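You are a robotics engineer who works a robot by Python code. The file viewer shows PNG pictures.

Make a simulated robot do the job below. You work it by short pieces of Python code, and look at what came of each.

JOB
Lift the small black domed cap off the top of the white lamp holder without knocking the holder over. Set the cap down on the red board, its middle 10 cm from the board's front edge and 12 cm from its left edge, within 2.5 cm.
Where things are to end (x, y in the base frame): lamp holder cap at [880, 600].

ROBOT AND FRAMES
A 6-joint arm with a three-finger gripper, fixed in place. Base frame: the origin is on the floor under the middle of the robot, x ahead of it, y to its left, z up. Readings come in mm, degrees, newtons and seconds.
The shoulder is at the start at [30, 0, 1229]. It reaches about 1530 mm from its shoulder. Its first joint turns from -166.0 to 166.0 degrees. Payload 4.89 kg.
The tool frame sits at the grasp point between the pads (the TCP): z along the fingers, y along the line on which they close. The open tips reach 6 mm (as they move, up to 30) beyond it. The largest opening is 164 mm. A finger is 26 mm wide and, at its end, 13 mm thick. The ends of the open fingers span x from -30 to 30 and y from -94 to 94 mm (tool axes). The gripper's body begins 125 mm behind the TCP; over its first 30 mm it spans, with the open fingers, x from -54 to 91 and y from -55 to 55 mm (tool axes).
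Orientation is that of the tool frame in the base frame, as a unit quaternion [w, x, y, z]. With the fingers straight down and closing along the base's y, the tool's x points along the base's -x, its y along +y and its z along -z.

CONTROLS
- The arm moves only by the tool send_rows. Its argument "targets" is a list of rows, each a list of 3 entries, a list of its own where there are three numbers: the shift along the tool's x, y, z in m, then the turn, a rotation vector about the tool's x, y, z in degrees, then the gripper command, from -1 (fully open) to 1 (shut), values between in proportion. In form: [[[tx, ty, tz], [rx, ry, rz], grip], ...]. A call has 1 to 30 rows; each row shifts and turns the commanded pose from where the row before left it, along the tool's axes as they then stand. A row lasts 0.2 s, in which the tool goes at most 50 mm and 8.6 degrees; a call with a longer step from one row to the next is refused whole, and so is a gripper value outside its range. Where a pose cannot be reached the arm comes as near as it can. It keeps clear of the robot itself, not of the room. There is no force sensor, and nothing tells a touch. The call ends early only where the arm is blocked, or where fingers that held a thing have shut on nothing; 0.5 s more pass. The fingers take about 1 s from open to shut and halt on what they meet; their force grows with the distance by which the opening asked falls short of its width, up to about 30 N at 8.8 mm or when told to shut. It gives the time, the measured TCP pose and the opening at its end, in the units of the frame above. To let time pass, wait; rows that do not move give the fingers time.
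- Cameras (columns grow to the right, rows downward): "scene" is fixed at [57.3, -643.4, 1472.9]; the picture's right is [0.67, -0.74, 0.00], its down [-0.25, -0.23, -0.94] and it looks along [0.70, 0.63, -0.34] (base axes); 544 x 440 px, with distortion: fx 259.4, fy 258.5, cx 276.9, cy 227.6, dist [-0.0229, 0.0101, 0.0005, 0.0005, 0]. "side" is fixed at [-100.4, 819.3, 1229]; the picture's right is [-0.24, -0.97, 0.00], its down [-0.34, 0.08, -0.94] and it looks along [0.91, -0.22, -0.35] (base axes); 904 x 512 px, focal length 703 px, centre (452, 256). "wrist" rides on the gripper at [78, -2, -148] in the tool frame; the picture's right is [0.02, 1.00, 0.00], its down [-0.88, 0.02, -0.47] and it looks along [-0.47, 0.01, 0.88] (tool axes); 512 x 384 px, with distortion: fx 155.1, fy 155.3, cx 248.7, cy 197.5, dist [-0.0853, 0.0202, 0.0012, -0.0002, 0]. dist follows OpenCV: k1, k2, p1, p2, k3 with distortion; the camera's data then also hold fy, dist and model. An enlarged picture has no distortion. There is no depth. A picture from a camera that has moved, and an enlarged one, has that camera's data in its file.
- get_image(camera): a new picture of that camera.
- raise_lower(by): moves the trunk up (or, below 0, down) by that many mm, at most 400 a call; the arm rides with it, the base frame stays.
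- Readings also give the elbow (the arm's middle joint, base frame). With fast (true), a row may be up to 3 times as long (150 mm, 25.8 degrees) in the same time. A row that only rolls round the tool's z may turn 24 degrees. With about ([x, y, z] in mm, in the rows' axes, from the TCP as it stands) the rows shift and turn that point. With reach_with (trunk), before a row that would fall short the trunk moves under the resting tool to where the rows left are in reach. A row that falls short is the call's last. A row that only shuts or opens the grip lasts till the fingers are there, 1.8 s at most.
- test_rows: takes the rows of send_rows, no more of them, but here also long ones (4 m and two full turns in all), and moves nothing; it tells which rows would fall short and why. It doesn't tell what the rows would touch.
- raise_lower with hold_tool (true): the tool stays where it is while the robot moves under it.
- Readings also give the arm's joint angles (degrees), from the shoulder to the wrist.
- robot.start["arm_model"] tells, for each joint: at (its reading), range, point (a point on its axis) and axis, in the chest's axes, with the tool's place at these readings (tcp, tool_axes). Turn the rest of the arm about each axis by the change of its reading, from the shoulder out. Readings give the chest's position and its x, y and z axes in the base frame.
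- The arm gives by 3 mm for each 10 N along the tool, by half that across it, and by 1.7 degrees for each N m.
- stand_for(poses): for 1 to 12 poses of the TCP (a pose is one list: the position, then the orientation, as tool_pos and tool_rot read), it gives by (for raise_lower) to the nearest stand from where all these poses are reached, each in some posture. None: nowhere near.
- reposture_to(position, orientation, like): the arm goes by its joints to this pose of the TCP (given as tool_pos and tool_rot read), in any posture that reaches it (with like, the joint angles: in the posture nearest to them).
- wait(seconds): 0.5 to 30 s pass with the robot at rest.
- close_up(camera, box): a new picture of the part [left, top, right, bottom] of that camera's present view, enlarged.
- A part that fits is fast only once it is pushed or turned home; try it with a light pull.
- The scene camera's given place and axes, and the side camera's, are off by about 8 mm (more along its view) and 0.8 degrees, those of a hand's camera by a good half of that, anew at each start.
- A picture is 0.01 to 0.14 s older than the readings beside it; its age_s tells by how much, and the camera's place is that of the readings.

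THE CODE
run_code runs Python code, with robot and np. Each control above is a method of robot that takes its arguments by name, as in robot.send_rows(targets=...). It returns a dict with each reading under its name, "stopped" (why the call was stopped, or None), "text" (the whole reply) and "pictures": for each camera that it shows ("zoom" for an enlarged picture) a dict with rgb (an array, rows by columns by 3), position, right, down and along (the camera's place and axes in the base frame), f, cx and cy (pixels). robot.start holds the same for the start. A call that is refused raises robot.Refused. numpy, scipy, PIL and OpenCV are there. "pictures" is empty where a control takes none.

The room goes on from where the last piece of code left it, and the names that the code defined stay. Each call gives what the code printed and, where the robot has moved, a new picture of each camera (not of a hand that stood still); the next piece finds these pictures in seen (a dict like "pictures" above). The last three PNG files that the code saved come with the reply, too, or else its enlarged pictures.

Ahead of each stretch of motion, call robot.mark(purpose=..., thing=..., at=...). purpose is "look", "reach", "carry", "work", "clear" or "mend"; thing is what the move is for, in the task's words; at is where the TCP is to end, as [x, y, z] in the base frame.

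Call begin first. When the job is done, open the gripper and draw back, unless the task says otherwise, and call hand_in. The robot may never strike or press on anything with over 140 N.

Request:
begin()

```text
The code runs in /workdir/runs/start0.
time_s: 0.0
tool_pos: [301.2, 616.7, 1035.8]
tool_rot: [0.0, 0.0, 1.0, 0.0]
grip_width: 163.3
joint angles: [-66.2, 24.3, 0.0, 142.8, 0.0, 90.0, 66.2]
elbow: [128.0, 221.1, 1768.1]
trunk travel left (down, up): [-276.0, 114.0]
chest position: [0.7, -0.4, 1230.0]
chest axes: [[1.0, 0.0004, 0.0], [-0.0004, 1.0, 0.0], [0.0, 0.0, 1.0]]
at 0 s; pictures: scene, wrist, side
```

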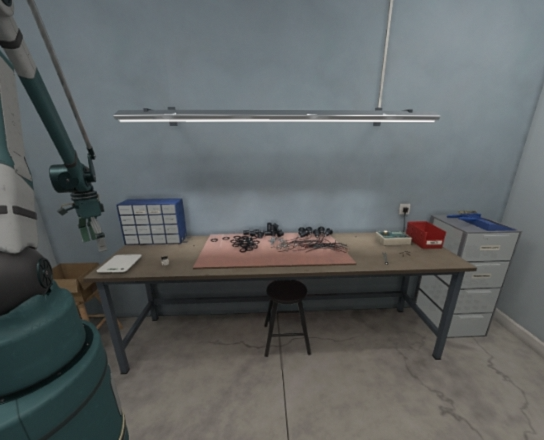

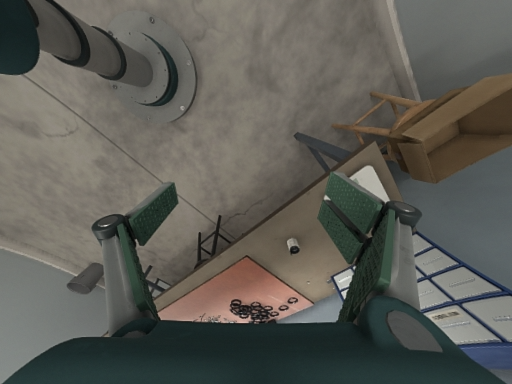

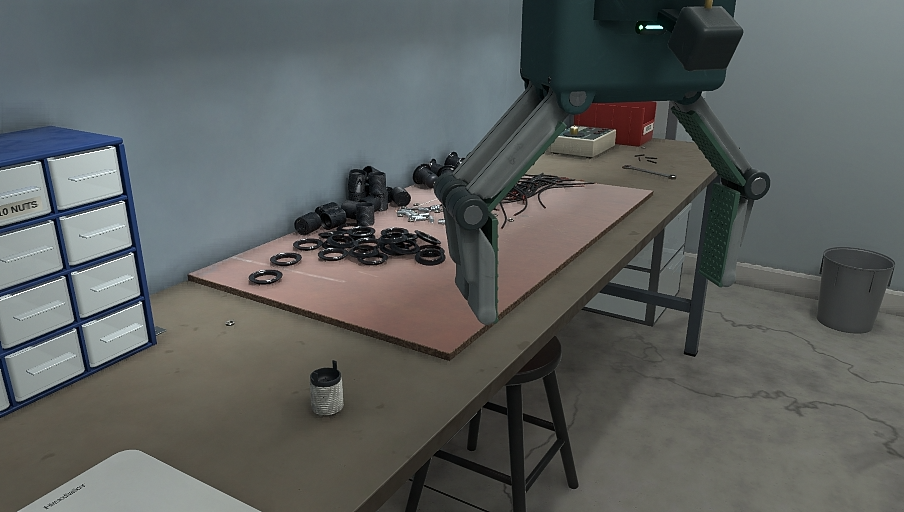

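```python
print(robot.start.keys())
print(robot.start['arm_model'])
from PIL import Image
Z={}
for nm,cam,box in [('a','side',[277,345,377,425]),('b','scene',[140,245,190,280]),('c','wrist',[265,222,325,270])]:
    r=robot.close_up(camera=cam,box=box)
    p=r['pictures']['zoom']; Z[nm]=p
    print({k:v for k,v in p.items() if k!='rgb'},p['rgb'].shape)
    Image.fromarray(p['rgb']).save(nm+'.png')
for k,p in robot.start['pictures'].items(): print(k,{k:v for k,v in p.items() if k!='rgb'})
```

```text
dict_keys(['stopped', 'text', 'time_s', 'tool_pos', 'tool_rot', 'grip_width', 'joint angles', 'elbow', 'trunk travel left (down, up)', 'chest position', 'chest axes', 'pictures', 'arm_model'])
{'at': [-66.24, 24.27, 0.0, 142.76, 0.0, 90.0, 66.21], 'range': [[-164.0, 164.0], [-52.0, 84.0], [0.0, 0.0], [28.0, 167.0], [-164.0, 164.0], [-115.0, 115.0], [-172.0, 172.0]], 'point': [[30.0, 0.0, -178.0], [30.0, 0.0, 0.0], [59.4, 66.9, 162.1], [128.2, 223.0, 540.4], [261.6, 526.1, 104.8], [301.8, 617.6, 104.8], [301.8, 617.6, 39.8]], 'axis': [[0.0, 0.0, -1.0], [0.0, 0.0, 0.0], [0.0, 0.0, 0.0], [0.0, 0.0, 0.0], [0.4029, 0.9153, 0.0], [-0.9153, 0.4029, -0.0001], [0.0001, 0.0, -1.0]], 'slides': [False, False, False, False, False, False, False], 'tcp': [301.9, 617.6, -192.2], 'tool_axes': [[-1.0, -0.0006, -0.0001], [-0.0006, 1.0, 0.0], [0.0001, 0.0, -1.0]]}
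{'position': array([-100.4,  819.3, 1229. ]), 'right': array([-0.2392, -0.971 ,  0.    ]), 'down': array([-0.3439,  0.0847, -0.9352]), 'along': array([ 0.908 , -0.2237, -0.3542]), 'f': 4501.5, 'cx': 1252.0, 'cy': -569.6, 'age_s': 0.048} (512, 904, 3)
{'position': array([  57.3, -643.4, 1472.9]), 'right': array([ 0.6688, -0.7434,  0.    ]), 'down': array([-0.2545, -0.2289, -0.9396]), 'along': array([ 0.6985,  0.6284, -0.3423]), 'f': 2783.0, 'cx': 1479.2, 'cy': -157.1, 'age_s': 0.044} (442, 544, 3)
{'position': array([ 222.6,  615.2, 1184.5]), 'right': array([-0.0234,  0.9997,  0.0025]), 'down': array([0.8797, 0.0194, 0.4751]), 'along': array([ 0.475 ,  0.0133, -0.88  ]), 'f': 1178.8, 'cx': -107.1, 'cy': -186.2, 'age_s': 0.039} (384, 512, 3)
scene {'position': array([  57.3, -643.4, 1472.9]), 'right': array([ 0.6688, -0.7434,  0.    ]), 'down': array([-0.2545, -0.2289, -0.9396]), 'along': array([ 0.6985,  0.6284, -0.3423]), 'f': 259.4, 'cx': 276.9, 'cy': 227.6, 'fy': 258.5, 'dist': array([-0.0229,  0.0101,  0.0005,  0.0005,  0.    ]), 'model': 'radial', 'age_s': 0.044}
wrist {'position': array([ 222.6,  615.2, 1184.5]), 'right': array([-0.0234,  0.9997,  0.0025]), 'down': array([0.8797, 0.0194, 0.4751]), 'along': array([ 0.475 ,  0.0133, -0.88  ]), 'f': 155.1, 'cx': 248.7, 'cy': 197.5, 'fy': 155.3, 'dist': array([-0.0853,  0.0202,  0.0012, -0.0002,  0.    ]), 'model': 'radial', 'age_s': 0.039}
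side {'position': array([-100.4,  819.3, 1229. ]), 'right': array([-0.2392, -0.971 ,  0.    ]), 'down': array([-0.3439,  0.0847, -0.9352]), 'along': array([ 0.908 , -0.2237, -0.3542]), 'f': 703.4, 'cx': 452.0, 'cy': 256.0, 'age_s': 0.048}
at 0 s; pictures: a.png, b.png, c.png
```

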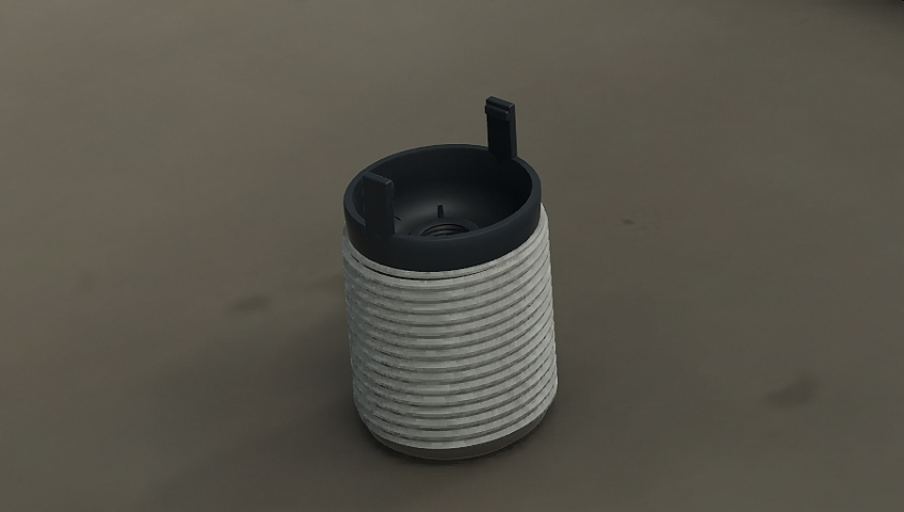

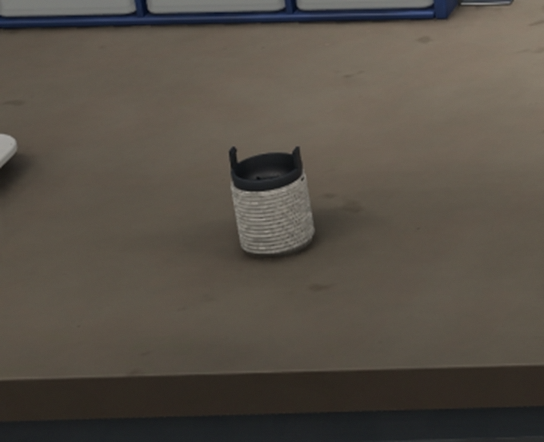

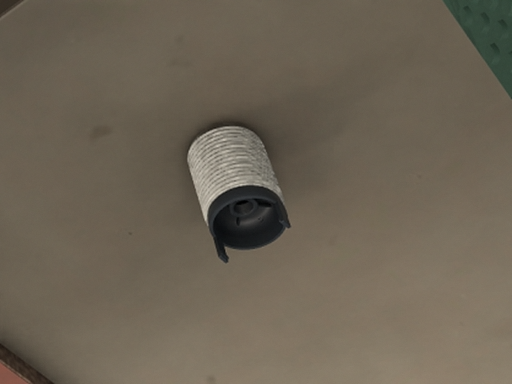

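```python
import cv2
from scipy.spatial.transform import Rotation as Rot
def ray(p,u,v):
    if 'dist' in p:
        K=np.array([[p['f'],0,p['cx']],[0,p.get('fy',p['f']),p['cy']],[0,0,1]])
        x,y=cv2.undistortPointsIter(np.array([[[u,v]]],float),K,np.array(p['dist'],float),None,None,(3,100,1e-9))[0,0]
    else:
        x=(u-p['cx'])/p['f'];y=(v-p['cy'])/p['f']
    d=x*p['right']+y*p['down']+p['along']
    return np.array(p['position'],float),d/np.linalg.norm(d)
def tri(rs):
    A=np.zeros((3,3));b=np.zeros(3)
    for o,d in rs:
        M=np.eye(3)-np.outer(d,d);A+=M;b+=M@o
    X=np.linalg.solve(A,b)
    return X,[np.linalg.norm(np.cross(X-o,d)) for o,d in rs]
def onz(r,z):
    o,d=r;return o+d*(z-o[2])/d[2]
def proj(p,X):
    q=np.array(X,float)-p['position']
    x=q@p['right']/(q@p['along']);y=q@p['down']/(q@p['along'])
    if 'dist' in p:
        k1,k2,p1,p2,k3=p['dist'];r2=x*x+y*y;s=1+k1*r2+k2*r2*r2
        x,y=x*s+2*p1*x*y+p2*(r2+2*x*x),y*s+p1*(r2+2*y*y)+2*p2*x*y
    return np.stack([p['cx']+p['f']*x,p['cy']+p.get('fy',p['f'])*y],-1)
print('tab far',tri([ray(Z['a'],500,100),ray(Z['b'],297.5,148),ray(Z['c'],225,261)]))
print('tab near',tri([ray(Z['a'],377,177),ray(Z['b'],233,149),ray(Z['c'],289,226)]))
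print('rim',tri([ray(Z['a'],442,192),ray(Z['b'],266,167),ray(Z['c'],249,222)]))
S=robot.start['pictures']
for nm,cam,box in [('d','side',[410,325,490,375]),('e','scene',[175,250,215,280]),('f','wrist',[225,240,270,275])]:
    r=robot.close_up(camera=cam,box=box)
    p=r['pictures']['zoom']; Z[nm]=p
    Image.fromarray(p['rgb']).save(nm+'.png')
```

```text
tab far (array([660.41282165, 777.54515359, 798.39569591]), [np.float64(10.600760979656505), np.float64(14.51866912969829), np.float64(4.810852689376543)])
tab near (array([635.81975173, 802.25368397, 799.06268074]), [np.float64(10.553554848076836), np.float64(14.895393573720376), np.float64(5.352026934682719)])
rim (array([647.00079553, 789.80036496, 787.53547631]), [np.float64(10.862428572069485), np.float64(14.519227527694518), np.float64(4.412000756078192)])
at 0 s; pictures: d.png, e.png, f.png
```

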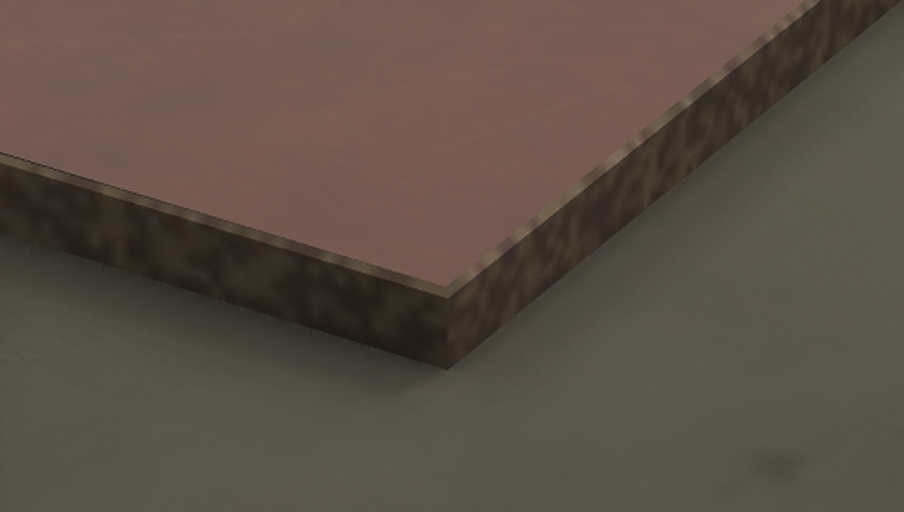

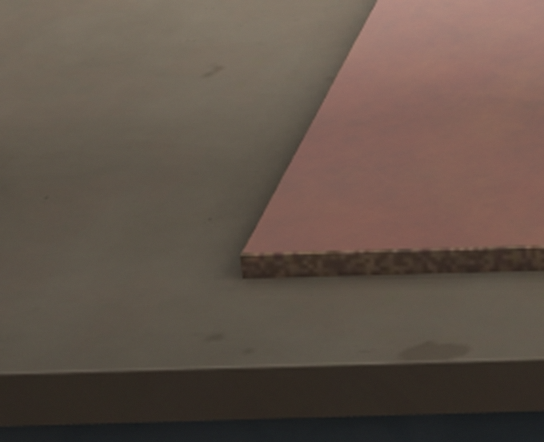

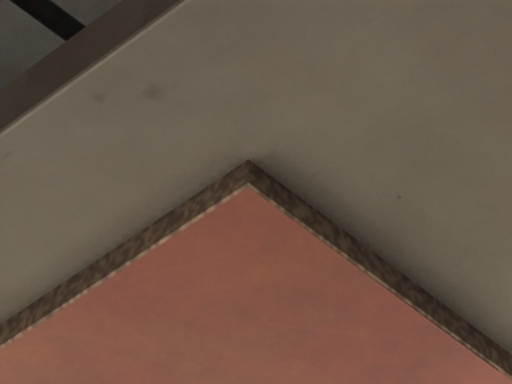

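```python
print('corner top',tri([ray(Z['d'],448,297),ray(Z['e'],241,256),ray(Z['f'],248.5,182)]))
print('corner bot',tri([ray(Z['d'],448,370),ray(Z['e'],243,279),ray(Z['f'],248.5,159.5)]))
def cu(nm,cam,box,save=True):
    p=robot.close_up(camera=cam,box=[float(b) for b in box])['pictures']['zoom']; Z[nm]=p
    if save: Image.fromarray(p['rgb']).save(nm+'.png')
    return p
cu('g','side',[400,190,570,340]);cu('h','side',[650,160,800,300]);cu('i','scene',[55,195,125,260]);
```

```text
corner top (array([728.80079289, 617.19919744, 749.19153766]), [np.float64(11.443757668002604), np.float64(13.812283763195493), np.float64(3.868114861846277)])
corner bot (array([728.67191086, 617.1736927 , 738.24441061]), [np.float64(11.340458388147795), np.float64(14.018377070788796), np.float64(3.99619409914137)])
at 0 s; pictures: g.png, h.png, i.png
```

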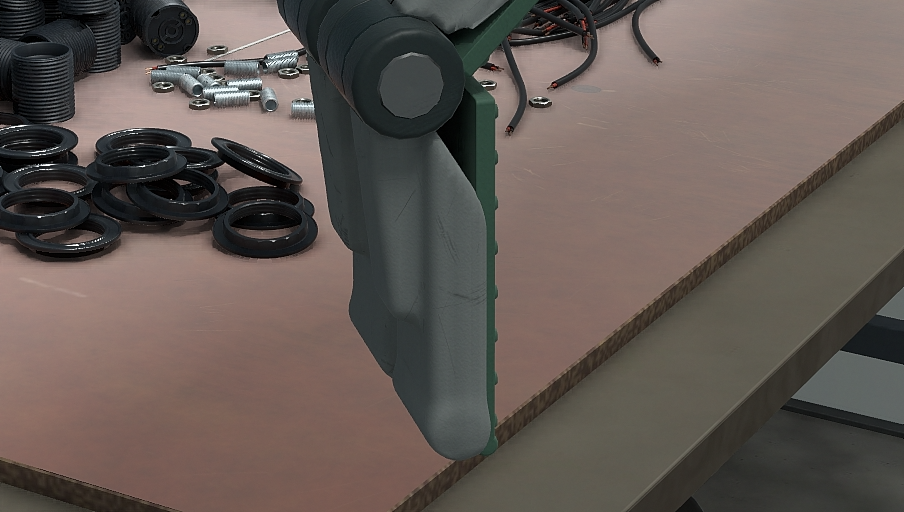

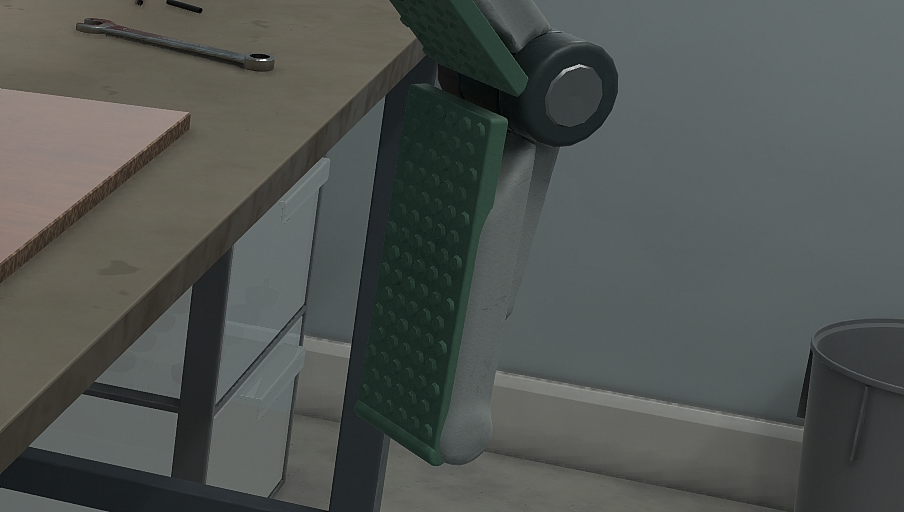

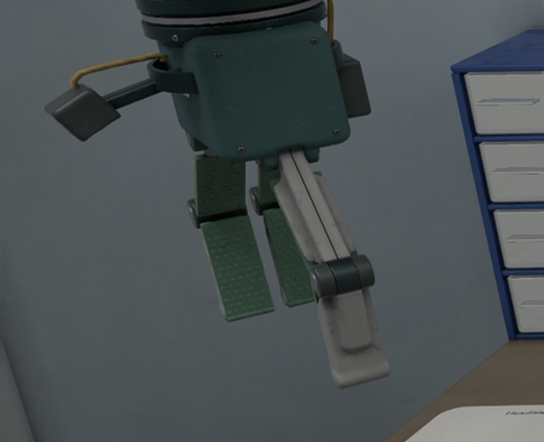

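```python
cu('j','wrist',[105,170,205,255]);cu('k','wrist',[295,165,415,275]);cu('l','wrist',[270,260,370,335]);
```

```text
at 0 s; pictures: j.png, k.png, l.png
```

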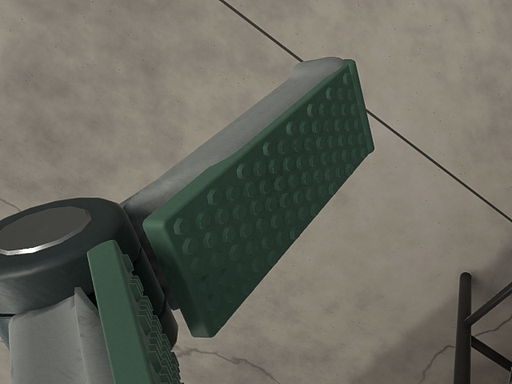

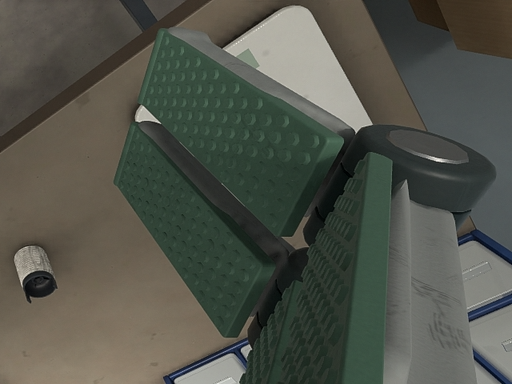

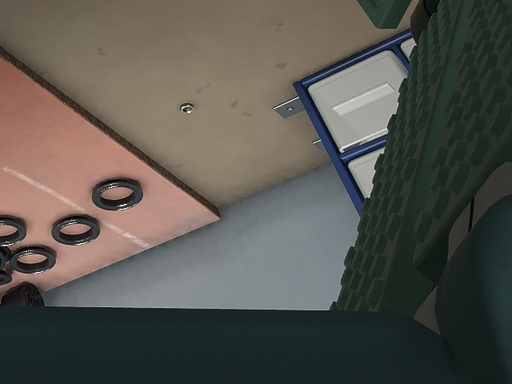

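```python
cu('m','side',[130,250,310,360]);cu('n','scene',[165,220,235,260]);cu('o','scene',[75,245,150,290]);
```

```text
at 0 s; pictures: m.png, n.png, o.png
```

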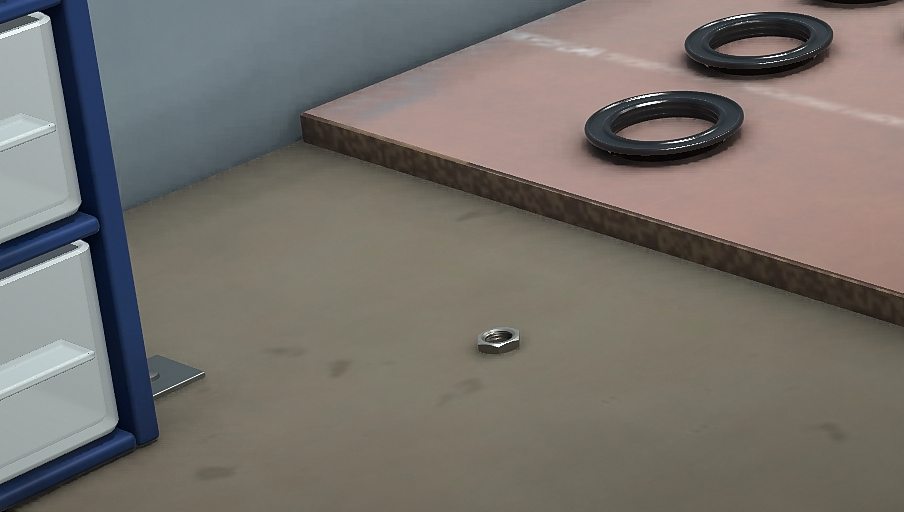

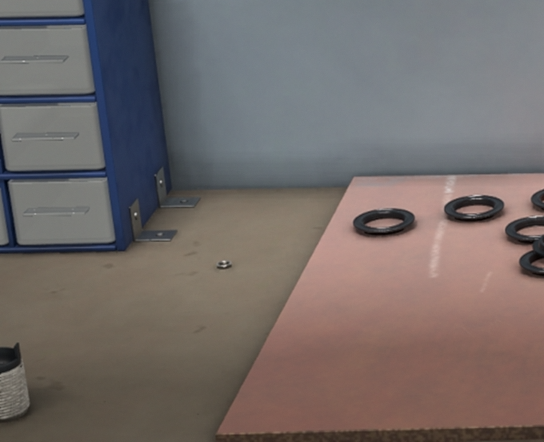

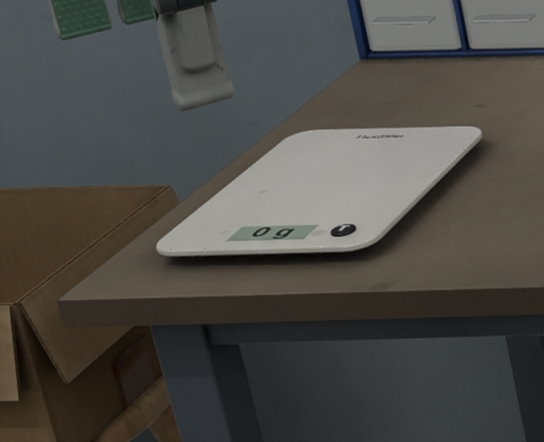

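```python
cu('p','scene',[335,240,405,285]);cu('q','wrist',[340,125,405,175]);cu('r','side',[295,352,359,420]);
```

```text
at 0 s; pictures: p.png, q.png, r.png
```

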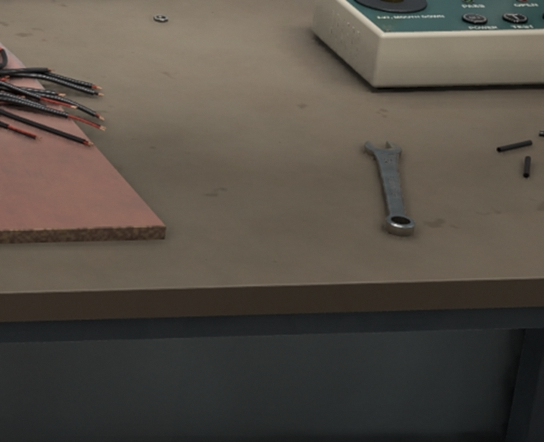

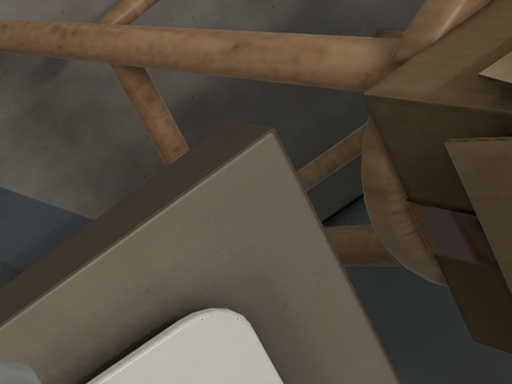

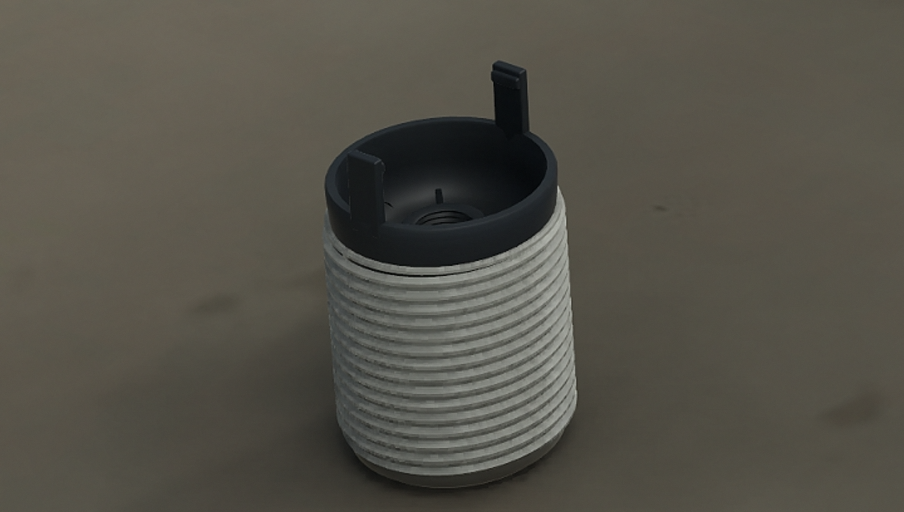

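```python
from scipy.optimize import least_squares
def q2R(q): return Rot.from_quat([q[1],q[2],q[3],q[0]]).as_matrix()
T0=(np.array(robot.start['tool_pos'],float),q2R(robot.start['tool_rot']))
CAM={}; POSE={}
for n in 'adghmr': CAM[n]='side'
for n in 'beinop': CAM[n]='scene'
for n in 'cfjklq': CAM[n]='wrist'
for n in CAM: POSE[n]=T0
OBS={'tabF':[('a',500,100),('b',297.5,148),('c',225,261)],
'tabN':[('a',377,177),('b',233,149),('c',289,226)],
'rim':[('a',442,192),('b',266,167),('c',249,222)],
'FL':[('d',448,297),('e',241,256),('f',248.5,182)],
'FLb':[('d',448,370),('e',243,279),('f',248.5,159.5)],
'BL':[('m',301,113),('n',354,177),('l',221,217)],
'nut':[('m',498,337),('n',224,263),('l',187,108)],
'ring1':[('m',664,122),('n',384,219),('l',117,195)],
'ring2':[('m',758,39),('n',474,206),('l',76,231)],
'FR':[('h',189,113),('p',165,226)],
'wrench':[('h',259,58),('p',400,221)],
'TFL':[('o',59,301),('q',273,129)]}
FOBS=[('h',438,464,'s',1),('j',352,60,'s',1),('h',356,410,'s',-1),('j',374,151,'s',-1),
('g',492,453,'o',1),('i',226,321,'o',1),('k',161,28,'o',1),('i',274,310,'i',1),('k',138,101,'i',1),('i',286,306,'i',-1),('k',133,123,'i',-1),('k',114,183,'o',-1)]
def corr(n,c):
    p=dict(Z[n]); cam=CAM[n]; k={'side':0,'scene':1,'wrist':2}[cam]; d=c[6*k:6*k+6]
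    dt=d[:3]; w=np.radians(d[3:])
    if cam=='wrist': R=POSE[n][1]; dt=R@dt; w=R@w
    Rm=Rot.from_rotvec(w).as_matrix()
    p['position']=p['position']+dt
    for a in('right','down','along'): p[a]=Rm@p[a]
    return p
def solve(extra=None,ne=0,e0=None):
    names=list(OBS)
    X0=np.concatenate([tri([ray(Z[n],u,v) for n,u,v in OBS[k]])[0] for k in names])
    x0=np.concatenate([np.zeros(18),[13,30,4,81.6,5.5],X0,np.zeros(ne) if e0 is None else e0])
    def res(x):
        c=x[:18]; g=x[18:23]; L=dict(zip(names,x[23:23+3*len(names)].reshape(-1,3))); r=[]
        P={n:corr(n,c) for n in CAM}
        r+=list(c/np.array([6,6,6,.5,.5,.5]*2+[3,3,3,.3,.3,.3]))
        r+=list((g-[12.5,29.5,4,81.8,5.5])/[.7,.7,1,.7,.8])
        for k in names:
            for n,u,v in OBS[k]: r+=list((proj(P[n],L[k])-[u,v])/1.5)
        for n,u,v,t,s in FOBS:
            pt={'s':[s*g[0],-g[3],g[4]],'o':[s*g[1],g[3],g[4]],'i':[s*g[2],g[3],g[4]]}[t]
            r+=list((proj(P[n],T0[0]+T0[1]@pt)-[u,v])/(5 if CAM[n]=='side' else 2))
        r+=[(L['FL'][2]-L['BL'][2])/.5,(L['FL'][2]-L['FR'][2])/.5,(L['FLb'][2]-L['TFL'][2])/.7]
        a=L['BL']-L['FL'];b=L['FR']-L['FL'];r.append(a@b/np.linalg.norm(b)/1.)
        if extra: r+=list(extra(P,L,g,x[23+3*len(names):]))
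        return np.array(r)
    s=least_squares(res,x0,loss='soft_l1')
    x=s.x; sd=np.sqrt(np.diag(np.linalg.inv(s.jac.T@s.jac)))
    L=dict(zip(names,x[23:23+3*len(names)].reshape(-1,3)))
    np.set_printoptions(precision=2,suppress=True,linewidth=150)
    print(x[:18].reshape(3,6),x[18:23],'cost',s.cost)
    for i,k in enumerate(names): print(k,L[k],sd[23+3*i:26+3*i])
    print('extra',x[23+3*len(names):],sd[23+3*len(names):])
    print(res(x))
    return x[:18],L,x
C,L,xx=solve()
a=L['BL']-L['FL'];b=L['FR']-L['FL'];print(np.linalg.norm(a),np.linalg.norm(b))
print('target',L['FL']+100*a/np.linalg.norm(a)+120*b/np.linalg.norm(b))
```

```text
[[ 1.07  2.91 -3.6  -0.15  0.53 -0.11]
 [ 7.63  0.84 -0.59  0.38 -0.11 -0.07]
 [ 0.02 -2.15  3.36  0.26 -0.11 -0.07]] [13.16 29.86  3.99 82.52  5.27] cost 8.962660585009594
tabF [664.04 777.83 796.51] [2.23 1.77 1.81]
tabN [639.32 802.44 797.36] [2.16 1.84 1.81]
rim [650.63 790.3  785.83] [2.2  1.81 1.86]
FL [731.62 616.89 747.99] [2.4  1.54 1.94]
FLb [731.28 616.93 737.04] [2.37 1.56 1.93]
BL [1113.51  995.27  748.01] [4.74 3.57 2.06]
nut [919.22 916.73 739.95] [3.96 2.85 2.35]
ring1 [1056.7   862.32  754.95] [4.59 2.92 2.35]
ring2 [1134.19  826.44  754.97] [4.98 2.98 2.39]
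FR [1411.44  -68.37  747.97] [6.27 4.49 2.04]
wrench [1545.96 -199.47  744.47] [7.66 5.22 2.72]
TFL [269.05 975.38 737.02] [1.3  2.68 2.03]
extra [] []
[ 0.18  0.48 -0.6  -0.3   1.05 -0.22  1.27  0.14 -0.1   0.76 -0.22 -0.15  0.01 -0.72  1.12  0.87 -0.35 -0.23  0.94  0.52 -0.01  1.03 -0.29 -0.19
 -0.19 -0.03 -0.06 -0.47 -0.52 -0.29 -0.15 -0.08 -0.46 -1.26 -0.74  0.19  0.17  0.15 -0.16  0.5   0.23 -0.02  0.16  0.14 -0.2  -0.16  0.34  0.03
 -0.07  0.22 -0.28  0.15 -0.53  0.    0.24 -0.31 -0.09  0.11  0.32  0.08  0.06  0.    0.28  0.35  0.41  0.06 -0.09  0.    0.74  0.43  0.32  0.03
 -0.02 -0.    0.24  0.17  0.16  0.27  0.09 -0.07 -0.17 -0.08 -0.28 -0.03  0.31 -0.21 -0.01 -0.03  0.1  -0.8  -0.03  0.3   0.19  0.04  0.36 -0.4
  0.11  1.69 -0.27  0.15  0.33 -0.26  0.21 -0.67  0.15  0.41  0.3   0.34  0.43 -0.11 -0.47  0.43 -0.19 -0.04  0.03  0.02  0.34]
537.5919019525252 965.2700617949974
target [887.17 602.09 747.99]
at 0 s; pictures: none, as the robot has not moved
```

```python
RD=np.diag([-1.,1,-1])
def g_of(w): return float(np.clip(1-2*w/164.,-1,1))
def bez(P,n,ease=True):
    from math import comb
    P=np.array(P,float);m=len(P)-1;t=np.linspace(0,1,600)
    B=sum(comb(m,i)*((1-t)**(m-i)*t**i)[:,None]*P[i] for i in range(m+1))
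    s=np.r_[0,np.cumsum(np.linalg.norm(np.diff(B,axis=0),axis=1))]
    u=np.linspace(0,1,n+1)
    if ease: u=u*u*(3-2*u)
    return np.stack([np.interp(u*s[-1],s,B[:,k]) for k in range(3)],1)
def rows_of(pts,gr):
    d=np.diff(pts,axis=0); gr=np.broadcast_to(gr,(len(d),))
    return [[[float(v) for v in RD.T@di/1000],[0,0,0],float(g)] for di,g in zip(d,gr)]
p0=T0[0];p1=np.array([649.5,790.3,846])
pts=bez([p0,[560,746,1000],p1+[0,0,110],p1],16)
gr=np.interp(np.arange(16),[0,2,12,15],[-1,-1,g_of(56),g_of(56)])
rows=rows_of(pts,gr)
print(np.linalg.norm(np.diff(pts,axis=0),axis=1))
t=robot.test_rows(targets=rows);print(t['text'])
```

```text
[ 5.29 14.96 23.24 30.15 35.67 39.81 42.57 43.95 43.94 42.54 39.74 35.55 30.05 23.21 14.95  5.29]
every row is in reach
at 0 s; pictures: scene, wrist, side
```

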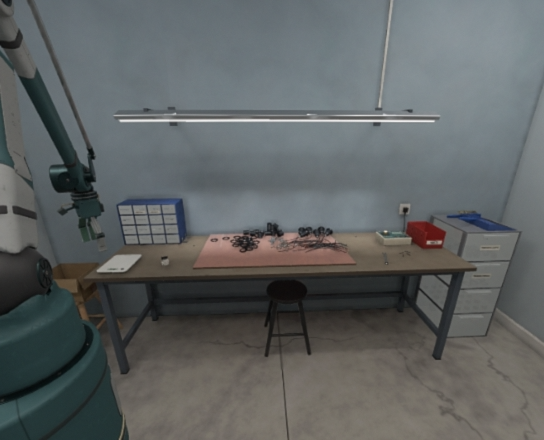

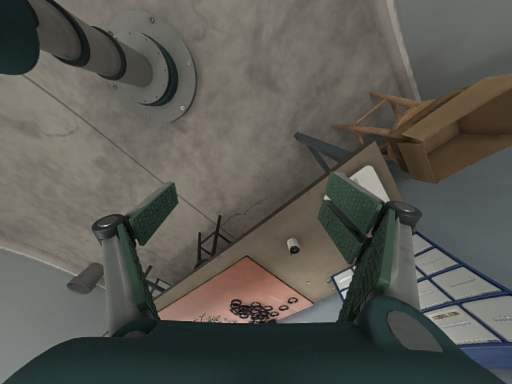

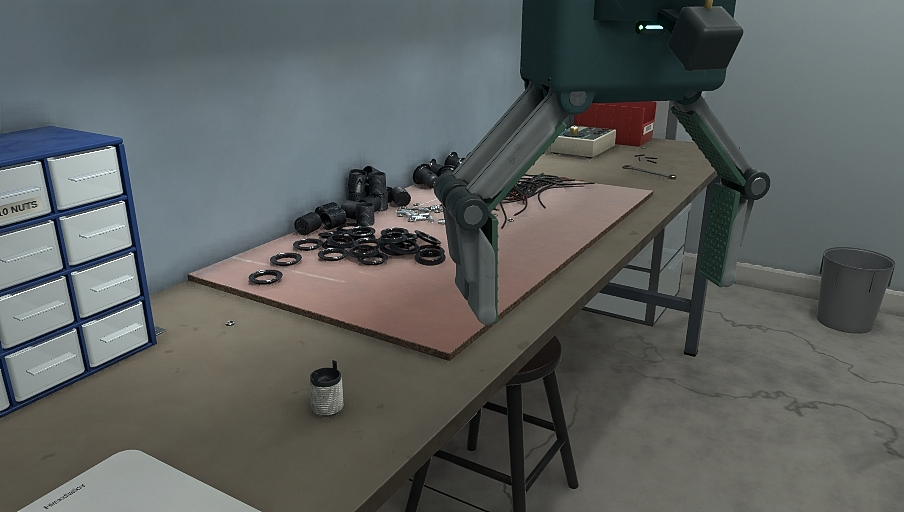

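```python
robot.mark(purpose='reach',thing='lamp holder cap',at=[650,790,809])
r=robot.send_rows(targets=rows);print(r['text'])
T1=(np.array(r['tool_pos'],float),q2R(r['tool_rot']))
cu('s','side',[260,315,390,420]);cu('t','wrist',[205,150,300,225]);cu('u','scene',[138,232,188,272]);
for n,c in zip('stu',['side','wrist','scene']): CAM[n]=c;POSE[n]=T1
```

```text
time_s: 3.7
tool_pos: [651.2, 789.6, 845.8]
tool_rot: [0.001, -0.002, 1.0, -0.002]
grip_width: 55.8
joint angles: [-51.9, 60.1, 0.0, 134.2, -0.2, 90.1, 51.7]
elbow: [344.9, 405.8, 1524.2]
joints allow a turn about the tool's z of: [120.0, -220.0]
trunk travel left (down, up): [-276.0, 114.0]
chest position: [0.7, -0.4, 1230.0]
chest axes: [[1.0, 0.0, 0.0], [0.0, 1.0, 0.0], [0.0, 0.0, 1.0]]
at 4 s; pictures: scene, wrist, side, s.png, t.png, u.png
```

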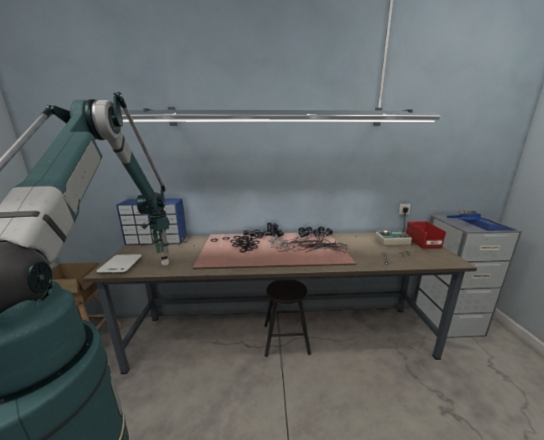

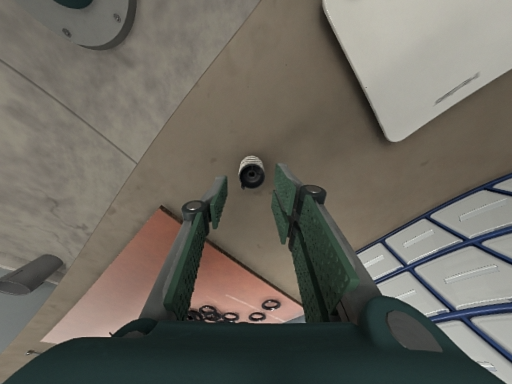

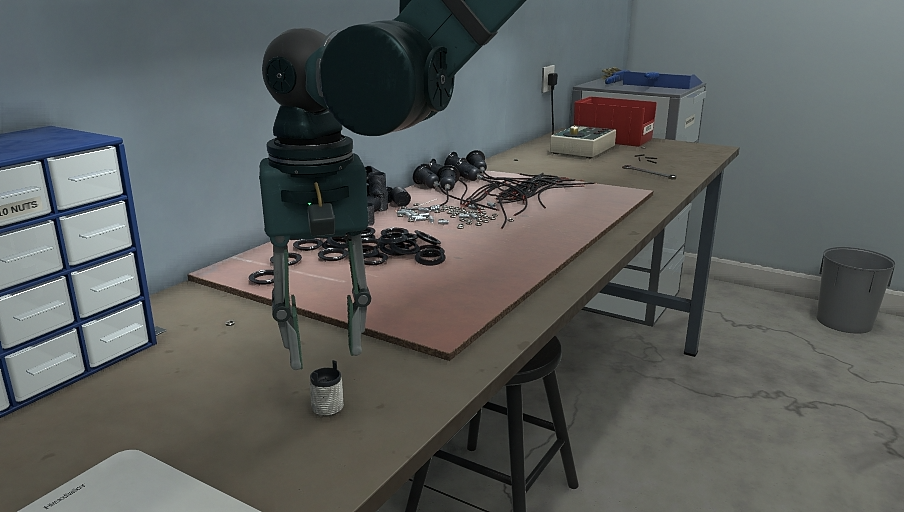

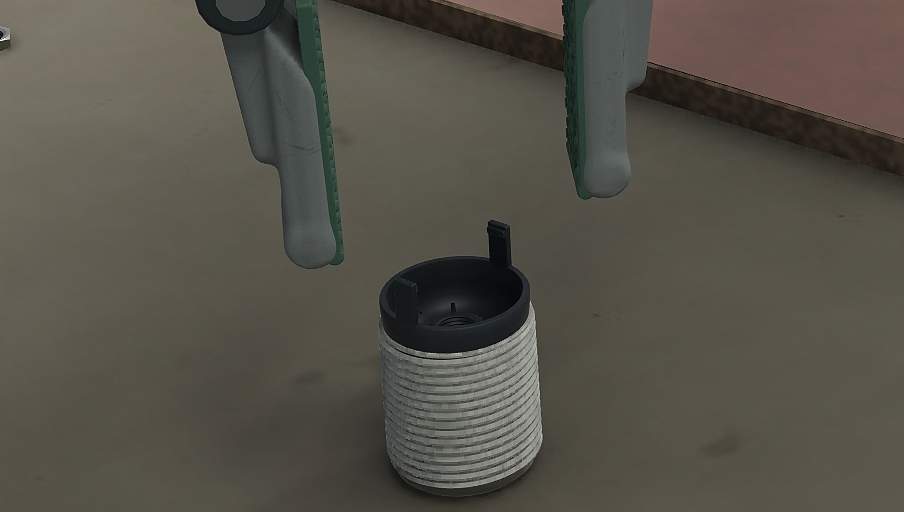

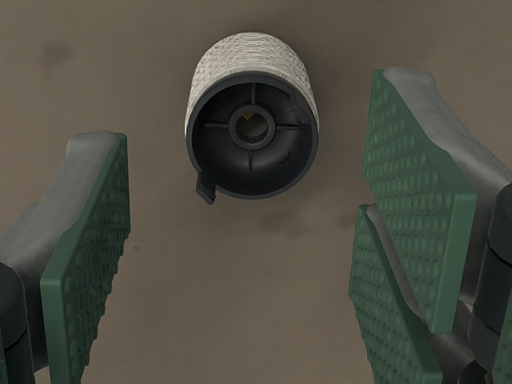

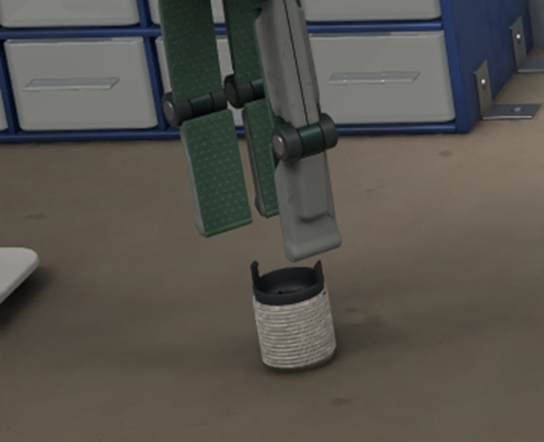

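```python
def crop(n,box,k,fn,pts=None,gam=0.6):
    im=(255*(Z[n]['rgb']/255.)**gam).astype(np.uint8)
    l,t,r_,b=box
    im=cv2.resize(im[t:b,l:r_],None,fx=k,fy=k,interpolation=cv2.INTER_CUBIC)
    if pts is not None:
        for u,v in pts: cv2.circle(im,(int(round((u-l+.5)*k-.5)),int(round((v-t+.5)*k-.5))),1,(255,0,0),-1)
    Image.fromarray(im).save(fn)
cu('v','wrist',[135,185,195,230]);cu('w','wrist',[245,250,325,320]);
for n in 'vw': CAM[n]='wrist';POSE[n]=T1
crop('t',[100,20,400,320],3,'t2.png')
```

```text
at 4 s; pictures: v.png, w.png, t2.png
```

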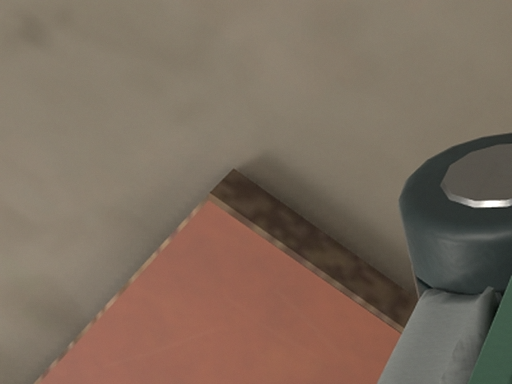

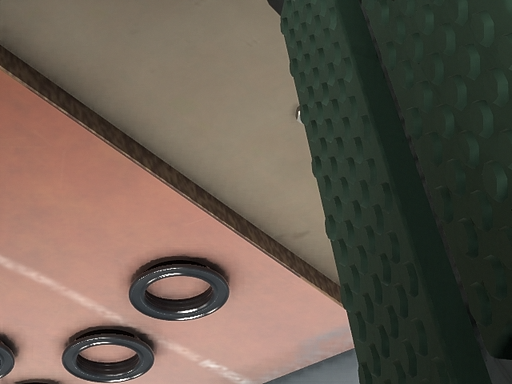

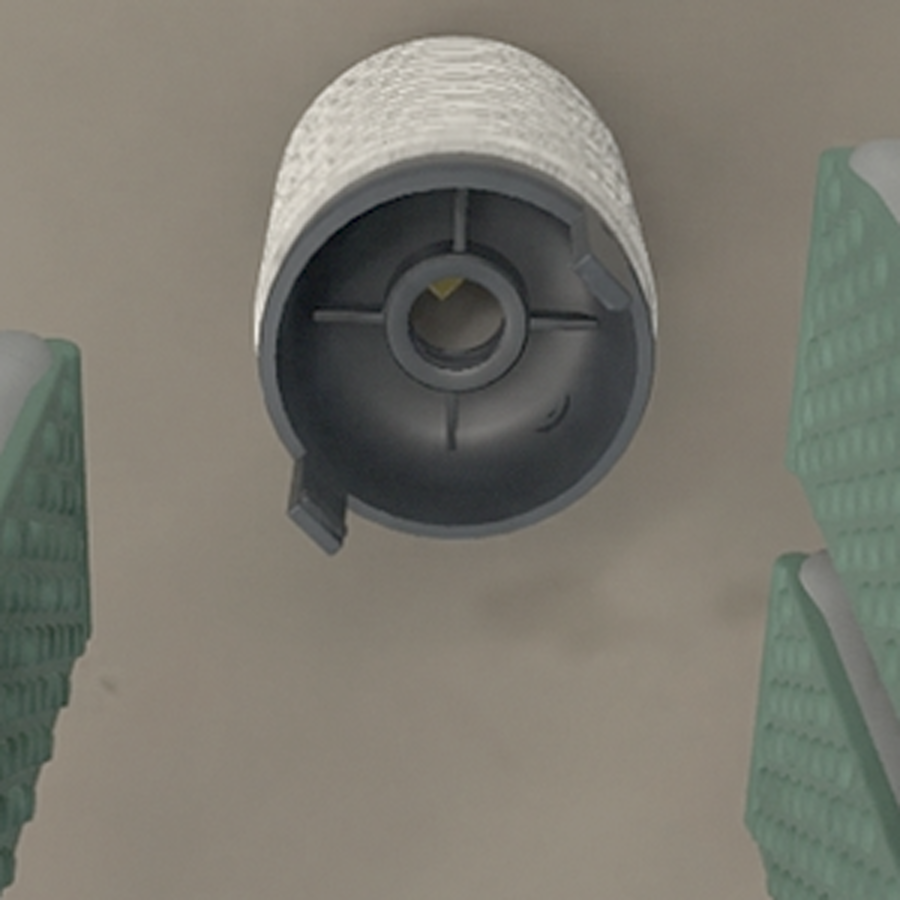

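```python
def t2(u,v): return (100+(u+.5)/3-.5,20+(v+.5)/3-.5)
OBS['tabF']+=[('t',*t2(315,530)),('s',499,223),('u',319,262)]
OBS['tabN']+=[('t',*t2(603,283)),('s',406,281),('u',255,263)]
OBS['rim']+=[('t',*t2(455,360)),('s',455,291),('u',288,281)]
OBS['FL']+=[('v',210,193)];OBS['FLb']+=[('v',234,168)]
OBS['ring1']+=[('w',179,292)];OBS['ring2']+=[('w',109,357)]
F1=[('s',340,263,'o',1),('s',581,197,'s',1),('t',*t2(78,343),'s',1),('t',*t2(90,638),'s',-1),('t',*t2(821,151),'o',1),('t',*t2(788,468),'i',1),('t',*t2(775,556),'i',-1),('t',*t2(746,826),'o',-1),('u',206,237,'o',1),('u',251,222,'i',1),('u',266,217,'i',-1)]
def ex(P,L,g,e):
    r=[]
    for n,u,v,t,s in F1:
        pt={'s':[s*g[0],-e[0],e[2]],'o':[s*g[1],e[1],e[2]],'i':[s*g[2],e[1],e[2]]}[t]
        r+=list((proj(P[n],T1[0]+T1[1]@pt)-[u,v])/2)
    r.append((e[0]-e[1])/.7)
    return r
C,L,xx=solve(ex,3,np.array([28,28,28.]))
print('rim in tool',T1[1].T@(L['rim']-T1[0]))
th=np.linspace(0,2*np.pi,60)
def circ(c,r,dz=0): return np.array(c)+np.stack([r*np.cos(th),r*np.sin(th),dz+0*th],1)
pp=np.vstack([circ(L['rim'],18.2),circ(L['rim'],18.2,-7.5),circ(L['rim'],19.5,-9)])
crop('s',[300,180,620,420],3,'s2.png',proj(corr('s',C),pp))
crop('t',[100,20,400,320],3,'t2.png',proj(corr('t',C),pp[:60]))
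```

```text
[[-0.44  2.68 -2.83 -0.07  0.44 -0.07]
 [ 8.16  0.21 -2.52  0.48 -0.19 -0.01]
 [ 1.58 -2.62  2.12  0.11 -0.19 -0.09]] [13.17 30.06  4.   83.38  5.28] cost 20.480040378227912
tabF [663.28 778.71 798.25] [0.61 0.36 1.16]
tabN [638.75 803.21 799.03] [0.53 0.37 1.15]
rim [650.31 791.16 787.56] [0.54 0.36 1.17]
FL [731.3  617.83 749.64] [0.73 0.52 1.18]
FLb [731.15 617.84 738.53] [0.75 0.53 1.17]
BL [1113.98  996.94  750.01] [1.76 1.08 1.38]
nut [918.7  917.94 742.3 ] [1.78 0.8  1.6 ]
ring1 [1056.09  863.53  757.43] [2.01 0.89 1.6 ]
ring2 [1133.54  827.79  757.41] [2.17 1.   1.63]
FR [1410.94  -66.74  749.68] [3.1  2.23 1.31]
wrench [1545.31 -197.53  746.39] [4.02 2.52 2.11]
TFL [268.22 976.74 738.47] [0.75 1.91 1.34]
extra [28.69 28.19 29.01] [0.4  0.37 1.09]
[-0.07  0.45 -0.47 -0.14  0.87 -0.14  1.36  0.03 -0.42  0.97 -0.38 -0.01  0.53 -0.87  0.71  0.37 -0.62 -0.29  0.95  0.8  -0.    2.26 -0.27 -0.03
  0.13 -0.48  0.07 -0.42 -0.83 -0.47  0.7  -0.45 -0.25 -0.35  0.07  0.15 -0.05 -0.23 -0.31 -1.49 -0.93 -0.21  0.37 -0.79  0.05 -0.43 -0.31  0.34
 -0.26  0.22 -0.18  0.35  0.35 -0.09 -0.1  -0.3   0.84  0.02 -0.18  0.08 -0.16  0.02 -0.2   0.04  0.7   0.06 -0.26  0.14 -0.19  0.42 -0.14  0.26
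 -0.16  0.22 -0.38 -0.22  0.83  0.31  0.13 -0.01 -0.13  0.07  0.01  0.03  0.27  0.34  0.22  0.16 -0.02  0.04  0.75  0.49  0.1   0.14  0.19 -0.
  0.26 -0.01  0.3   0.32 -0.11 -0.17  0.55  0.33  0.33 -0.02 -0.16 -0.04 -0.15 -0.02  0.17 -0.83 -0.06 -0.11  0.34 -0.46  0.39  0.22  1.69  0.42
  0.82 -0.55  1.08  0.77  0.52  0.44  0.78 -0.51  1.22 -0.22  0.58  0.19  1.05  0.8   0.87 -0.31  0.15  0.26  0.24 -0.72 -0.08  0.09  0.58  1.22
 -1.15 -1.51 -0.23 -0.35 -0.79 -0.05 -0.36  0.4  -1.24  0.08 -0.84  0.61 -0.55  0.54 -0.66 -0.08 -0.24  0.67 -0.35  0.19 -0.15  0.71]
rim in tool [ 1.    1.8  58.23]
at 4 s; pictures: s2.png, t2.png
```

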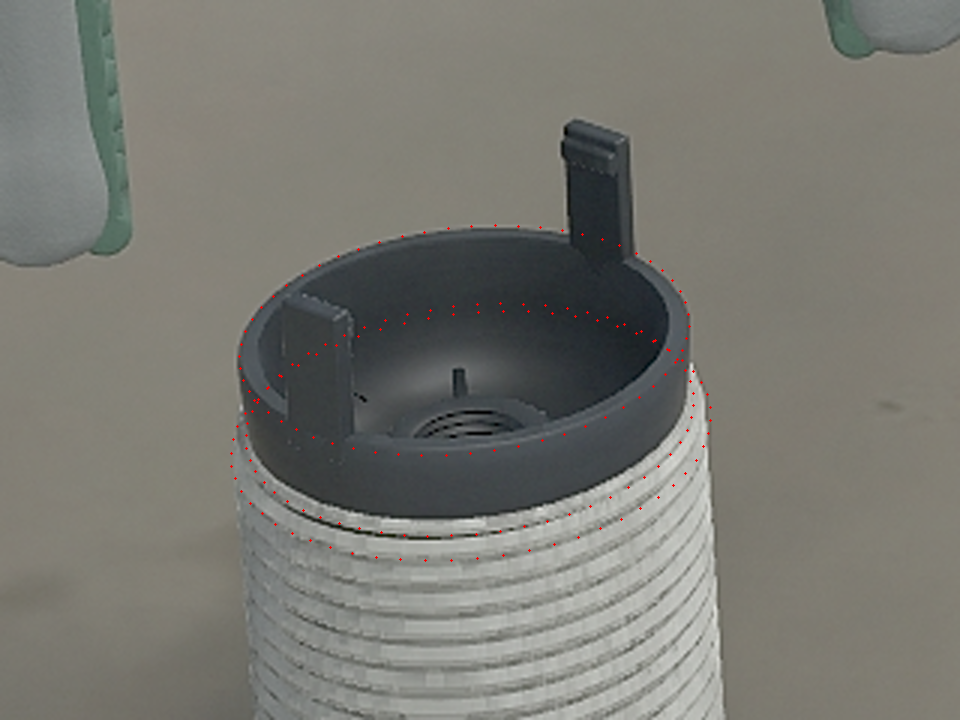

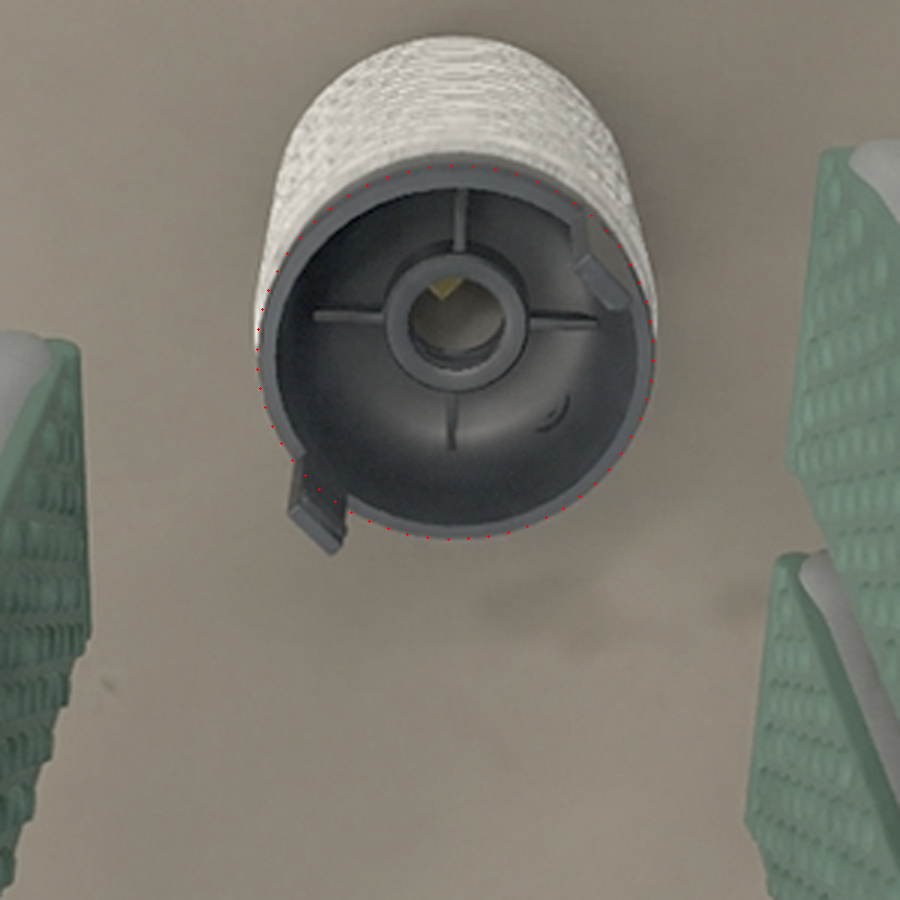

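```python
robot.mark(purpose='reach',thing='lamp holder cap',at=[650.3,791.4,811.3])
p0=T1[0];p1=p0+[-0.95,1.8,-34.5]
pts=bez([p0,p1+[0,0,24],p1+[0,0,12],p1],5)
r=robot.send_rows(targets=rows_of(pts,g_of(47)));print(r['text'])
T2=(np.array(r['tool_pos'],float),q2R(r['tool_rot']))
cu('A','side',[295,345,359,415]);cu('B','wrist',[215,155,290,225]);cu('C','scene',[143,245,188,275]);
for n,c in zip('ABC',['side','wrist','scene']): CAM[n]=c;POSE[n]=T2
```

```text
time_s: 5.1
tool_pos: [650.1, 793.7, 810.6]
tool_rot: [0.001, -0.002, 1.0, -0.002]
grip_width: 46.8
joint angles: [-52.1, 62.6, 0.0, 135.8, -0.2, 90.1, 51.8]
elbow: [354.2, 416.4, 1498.4]
joints allow a turn about the tool's z of: [120.0, -220.0]
trunk travel left (down, up): [-276.0, 114.0]
chest position: [0.8, -0.3, 1230.0]
chest axes: [[1.0, 0.0, 0.0], [0.0, 1.0, 0.0], [0.0, 0.0, 1.0]]
at 5 s; pictures: scene, wrist, side, A.png, B.png, C.png
```

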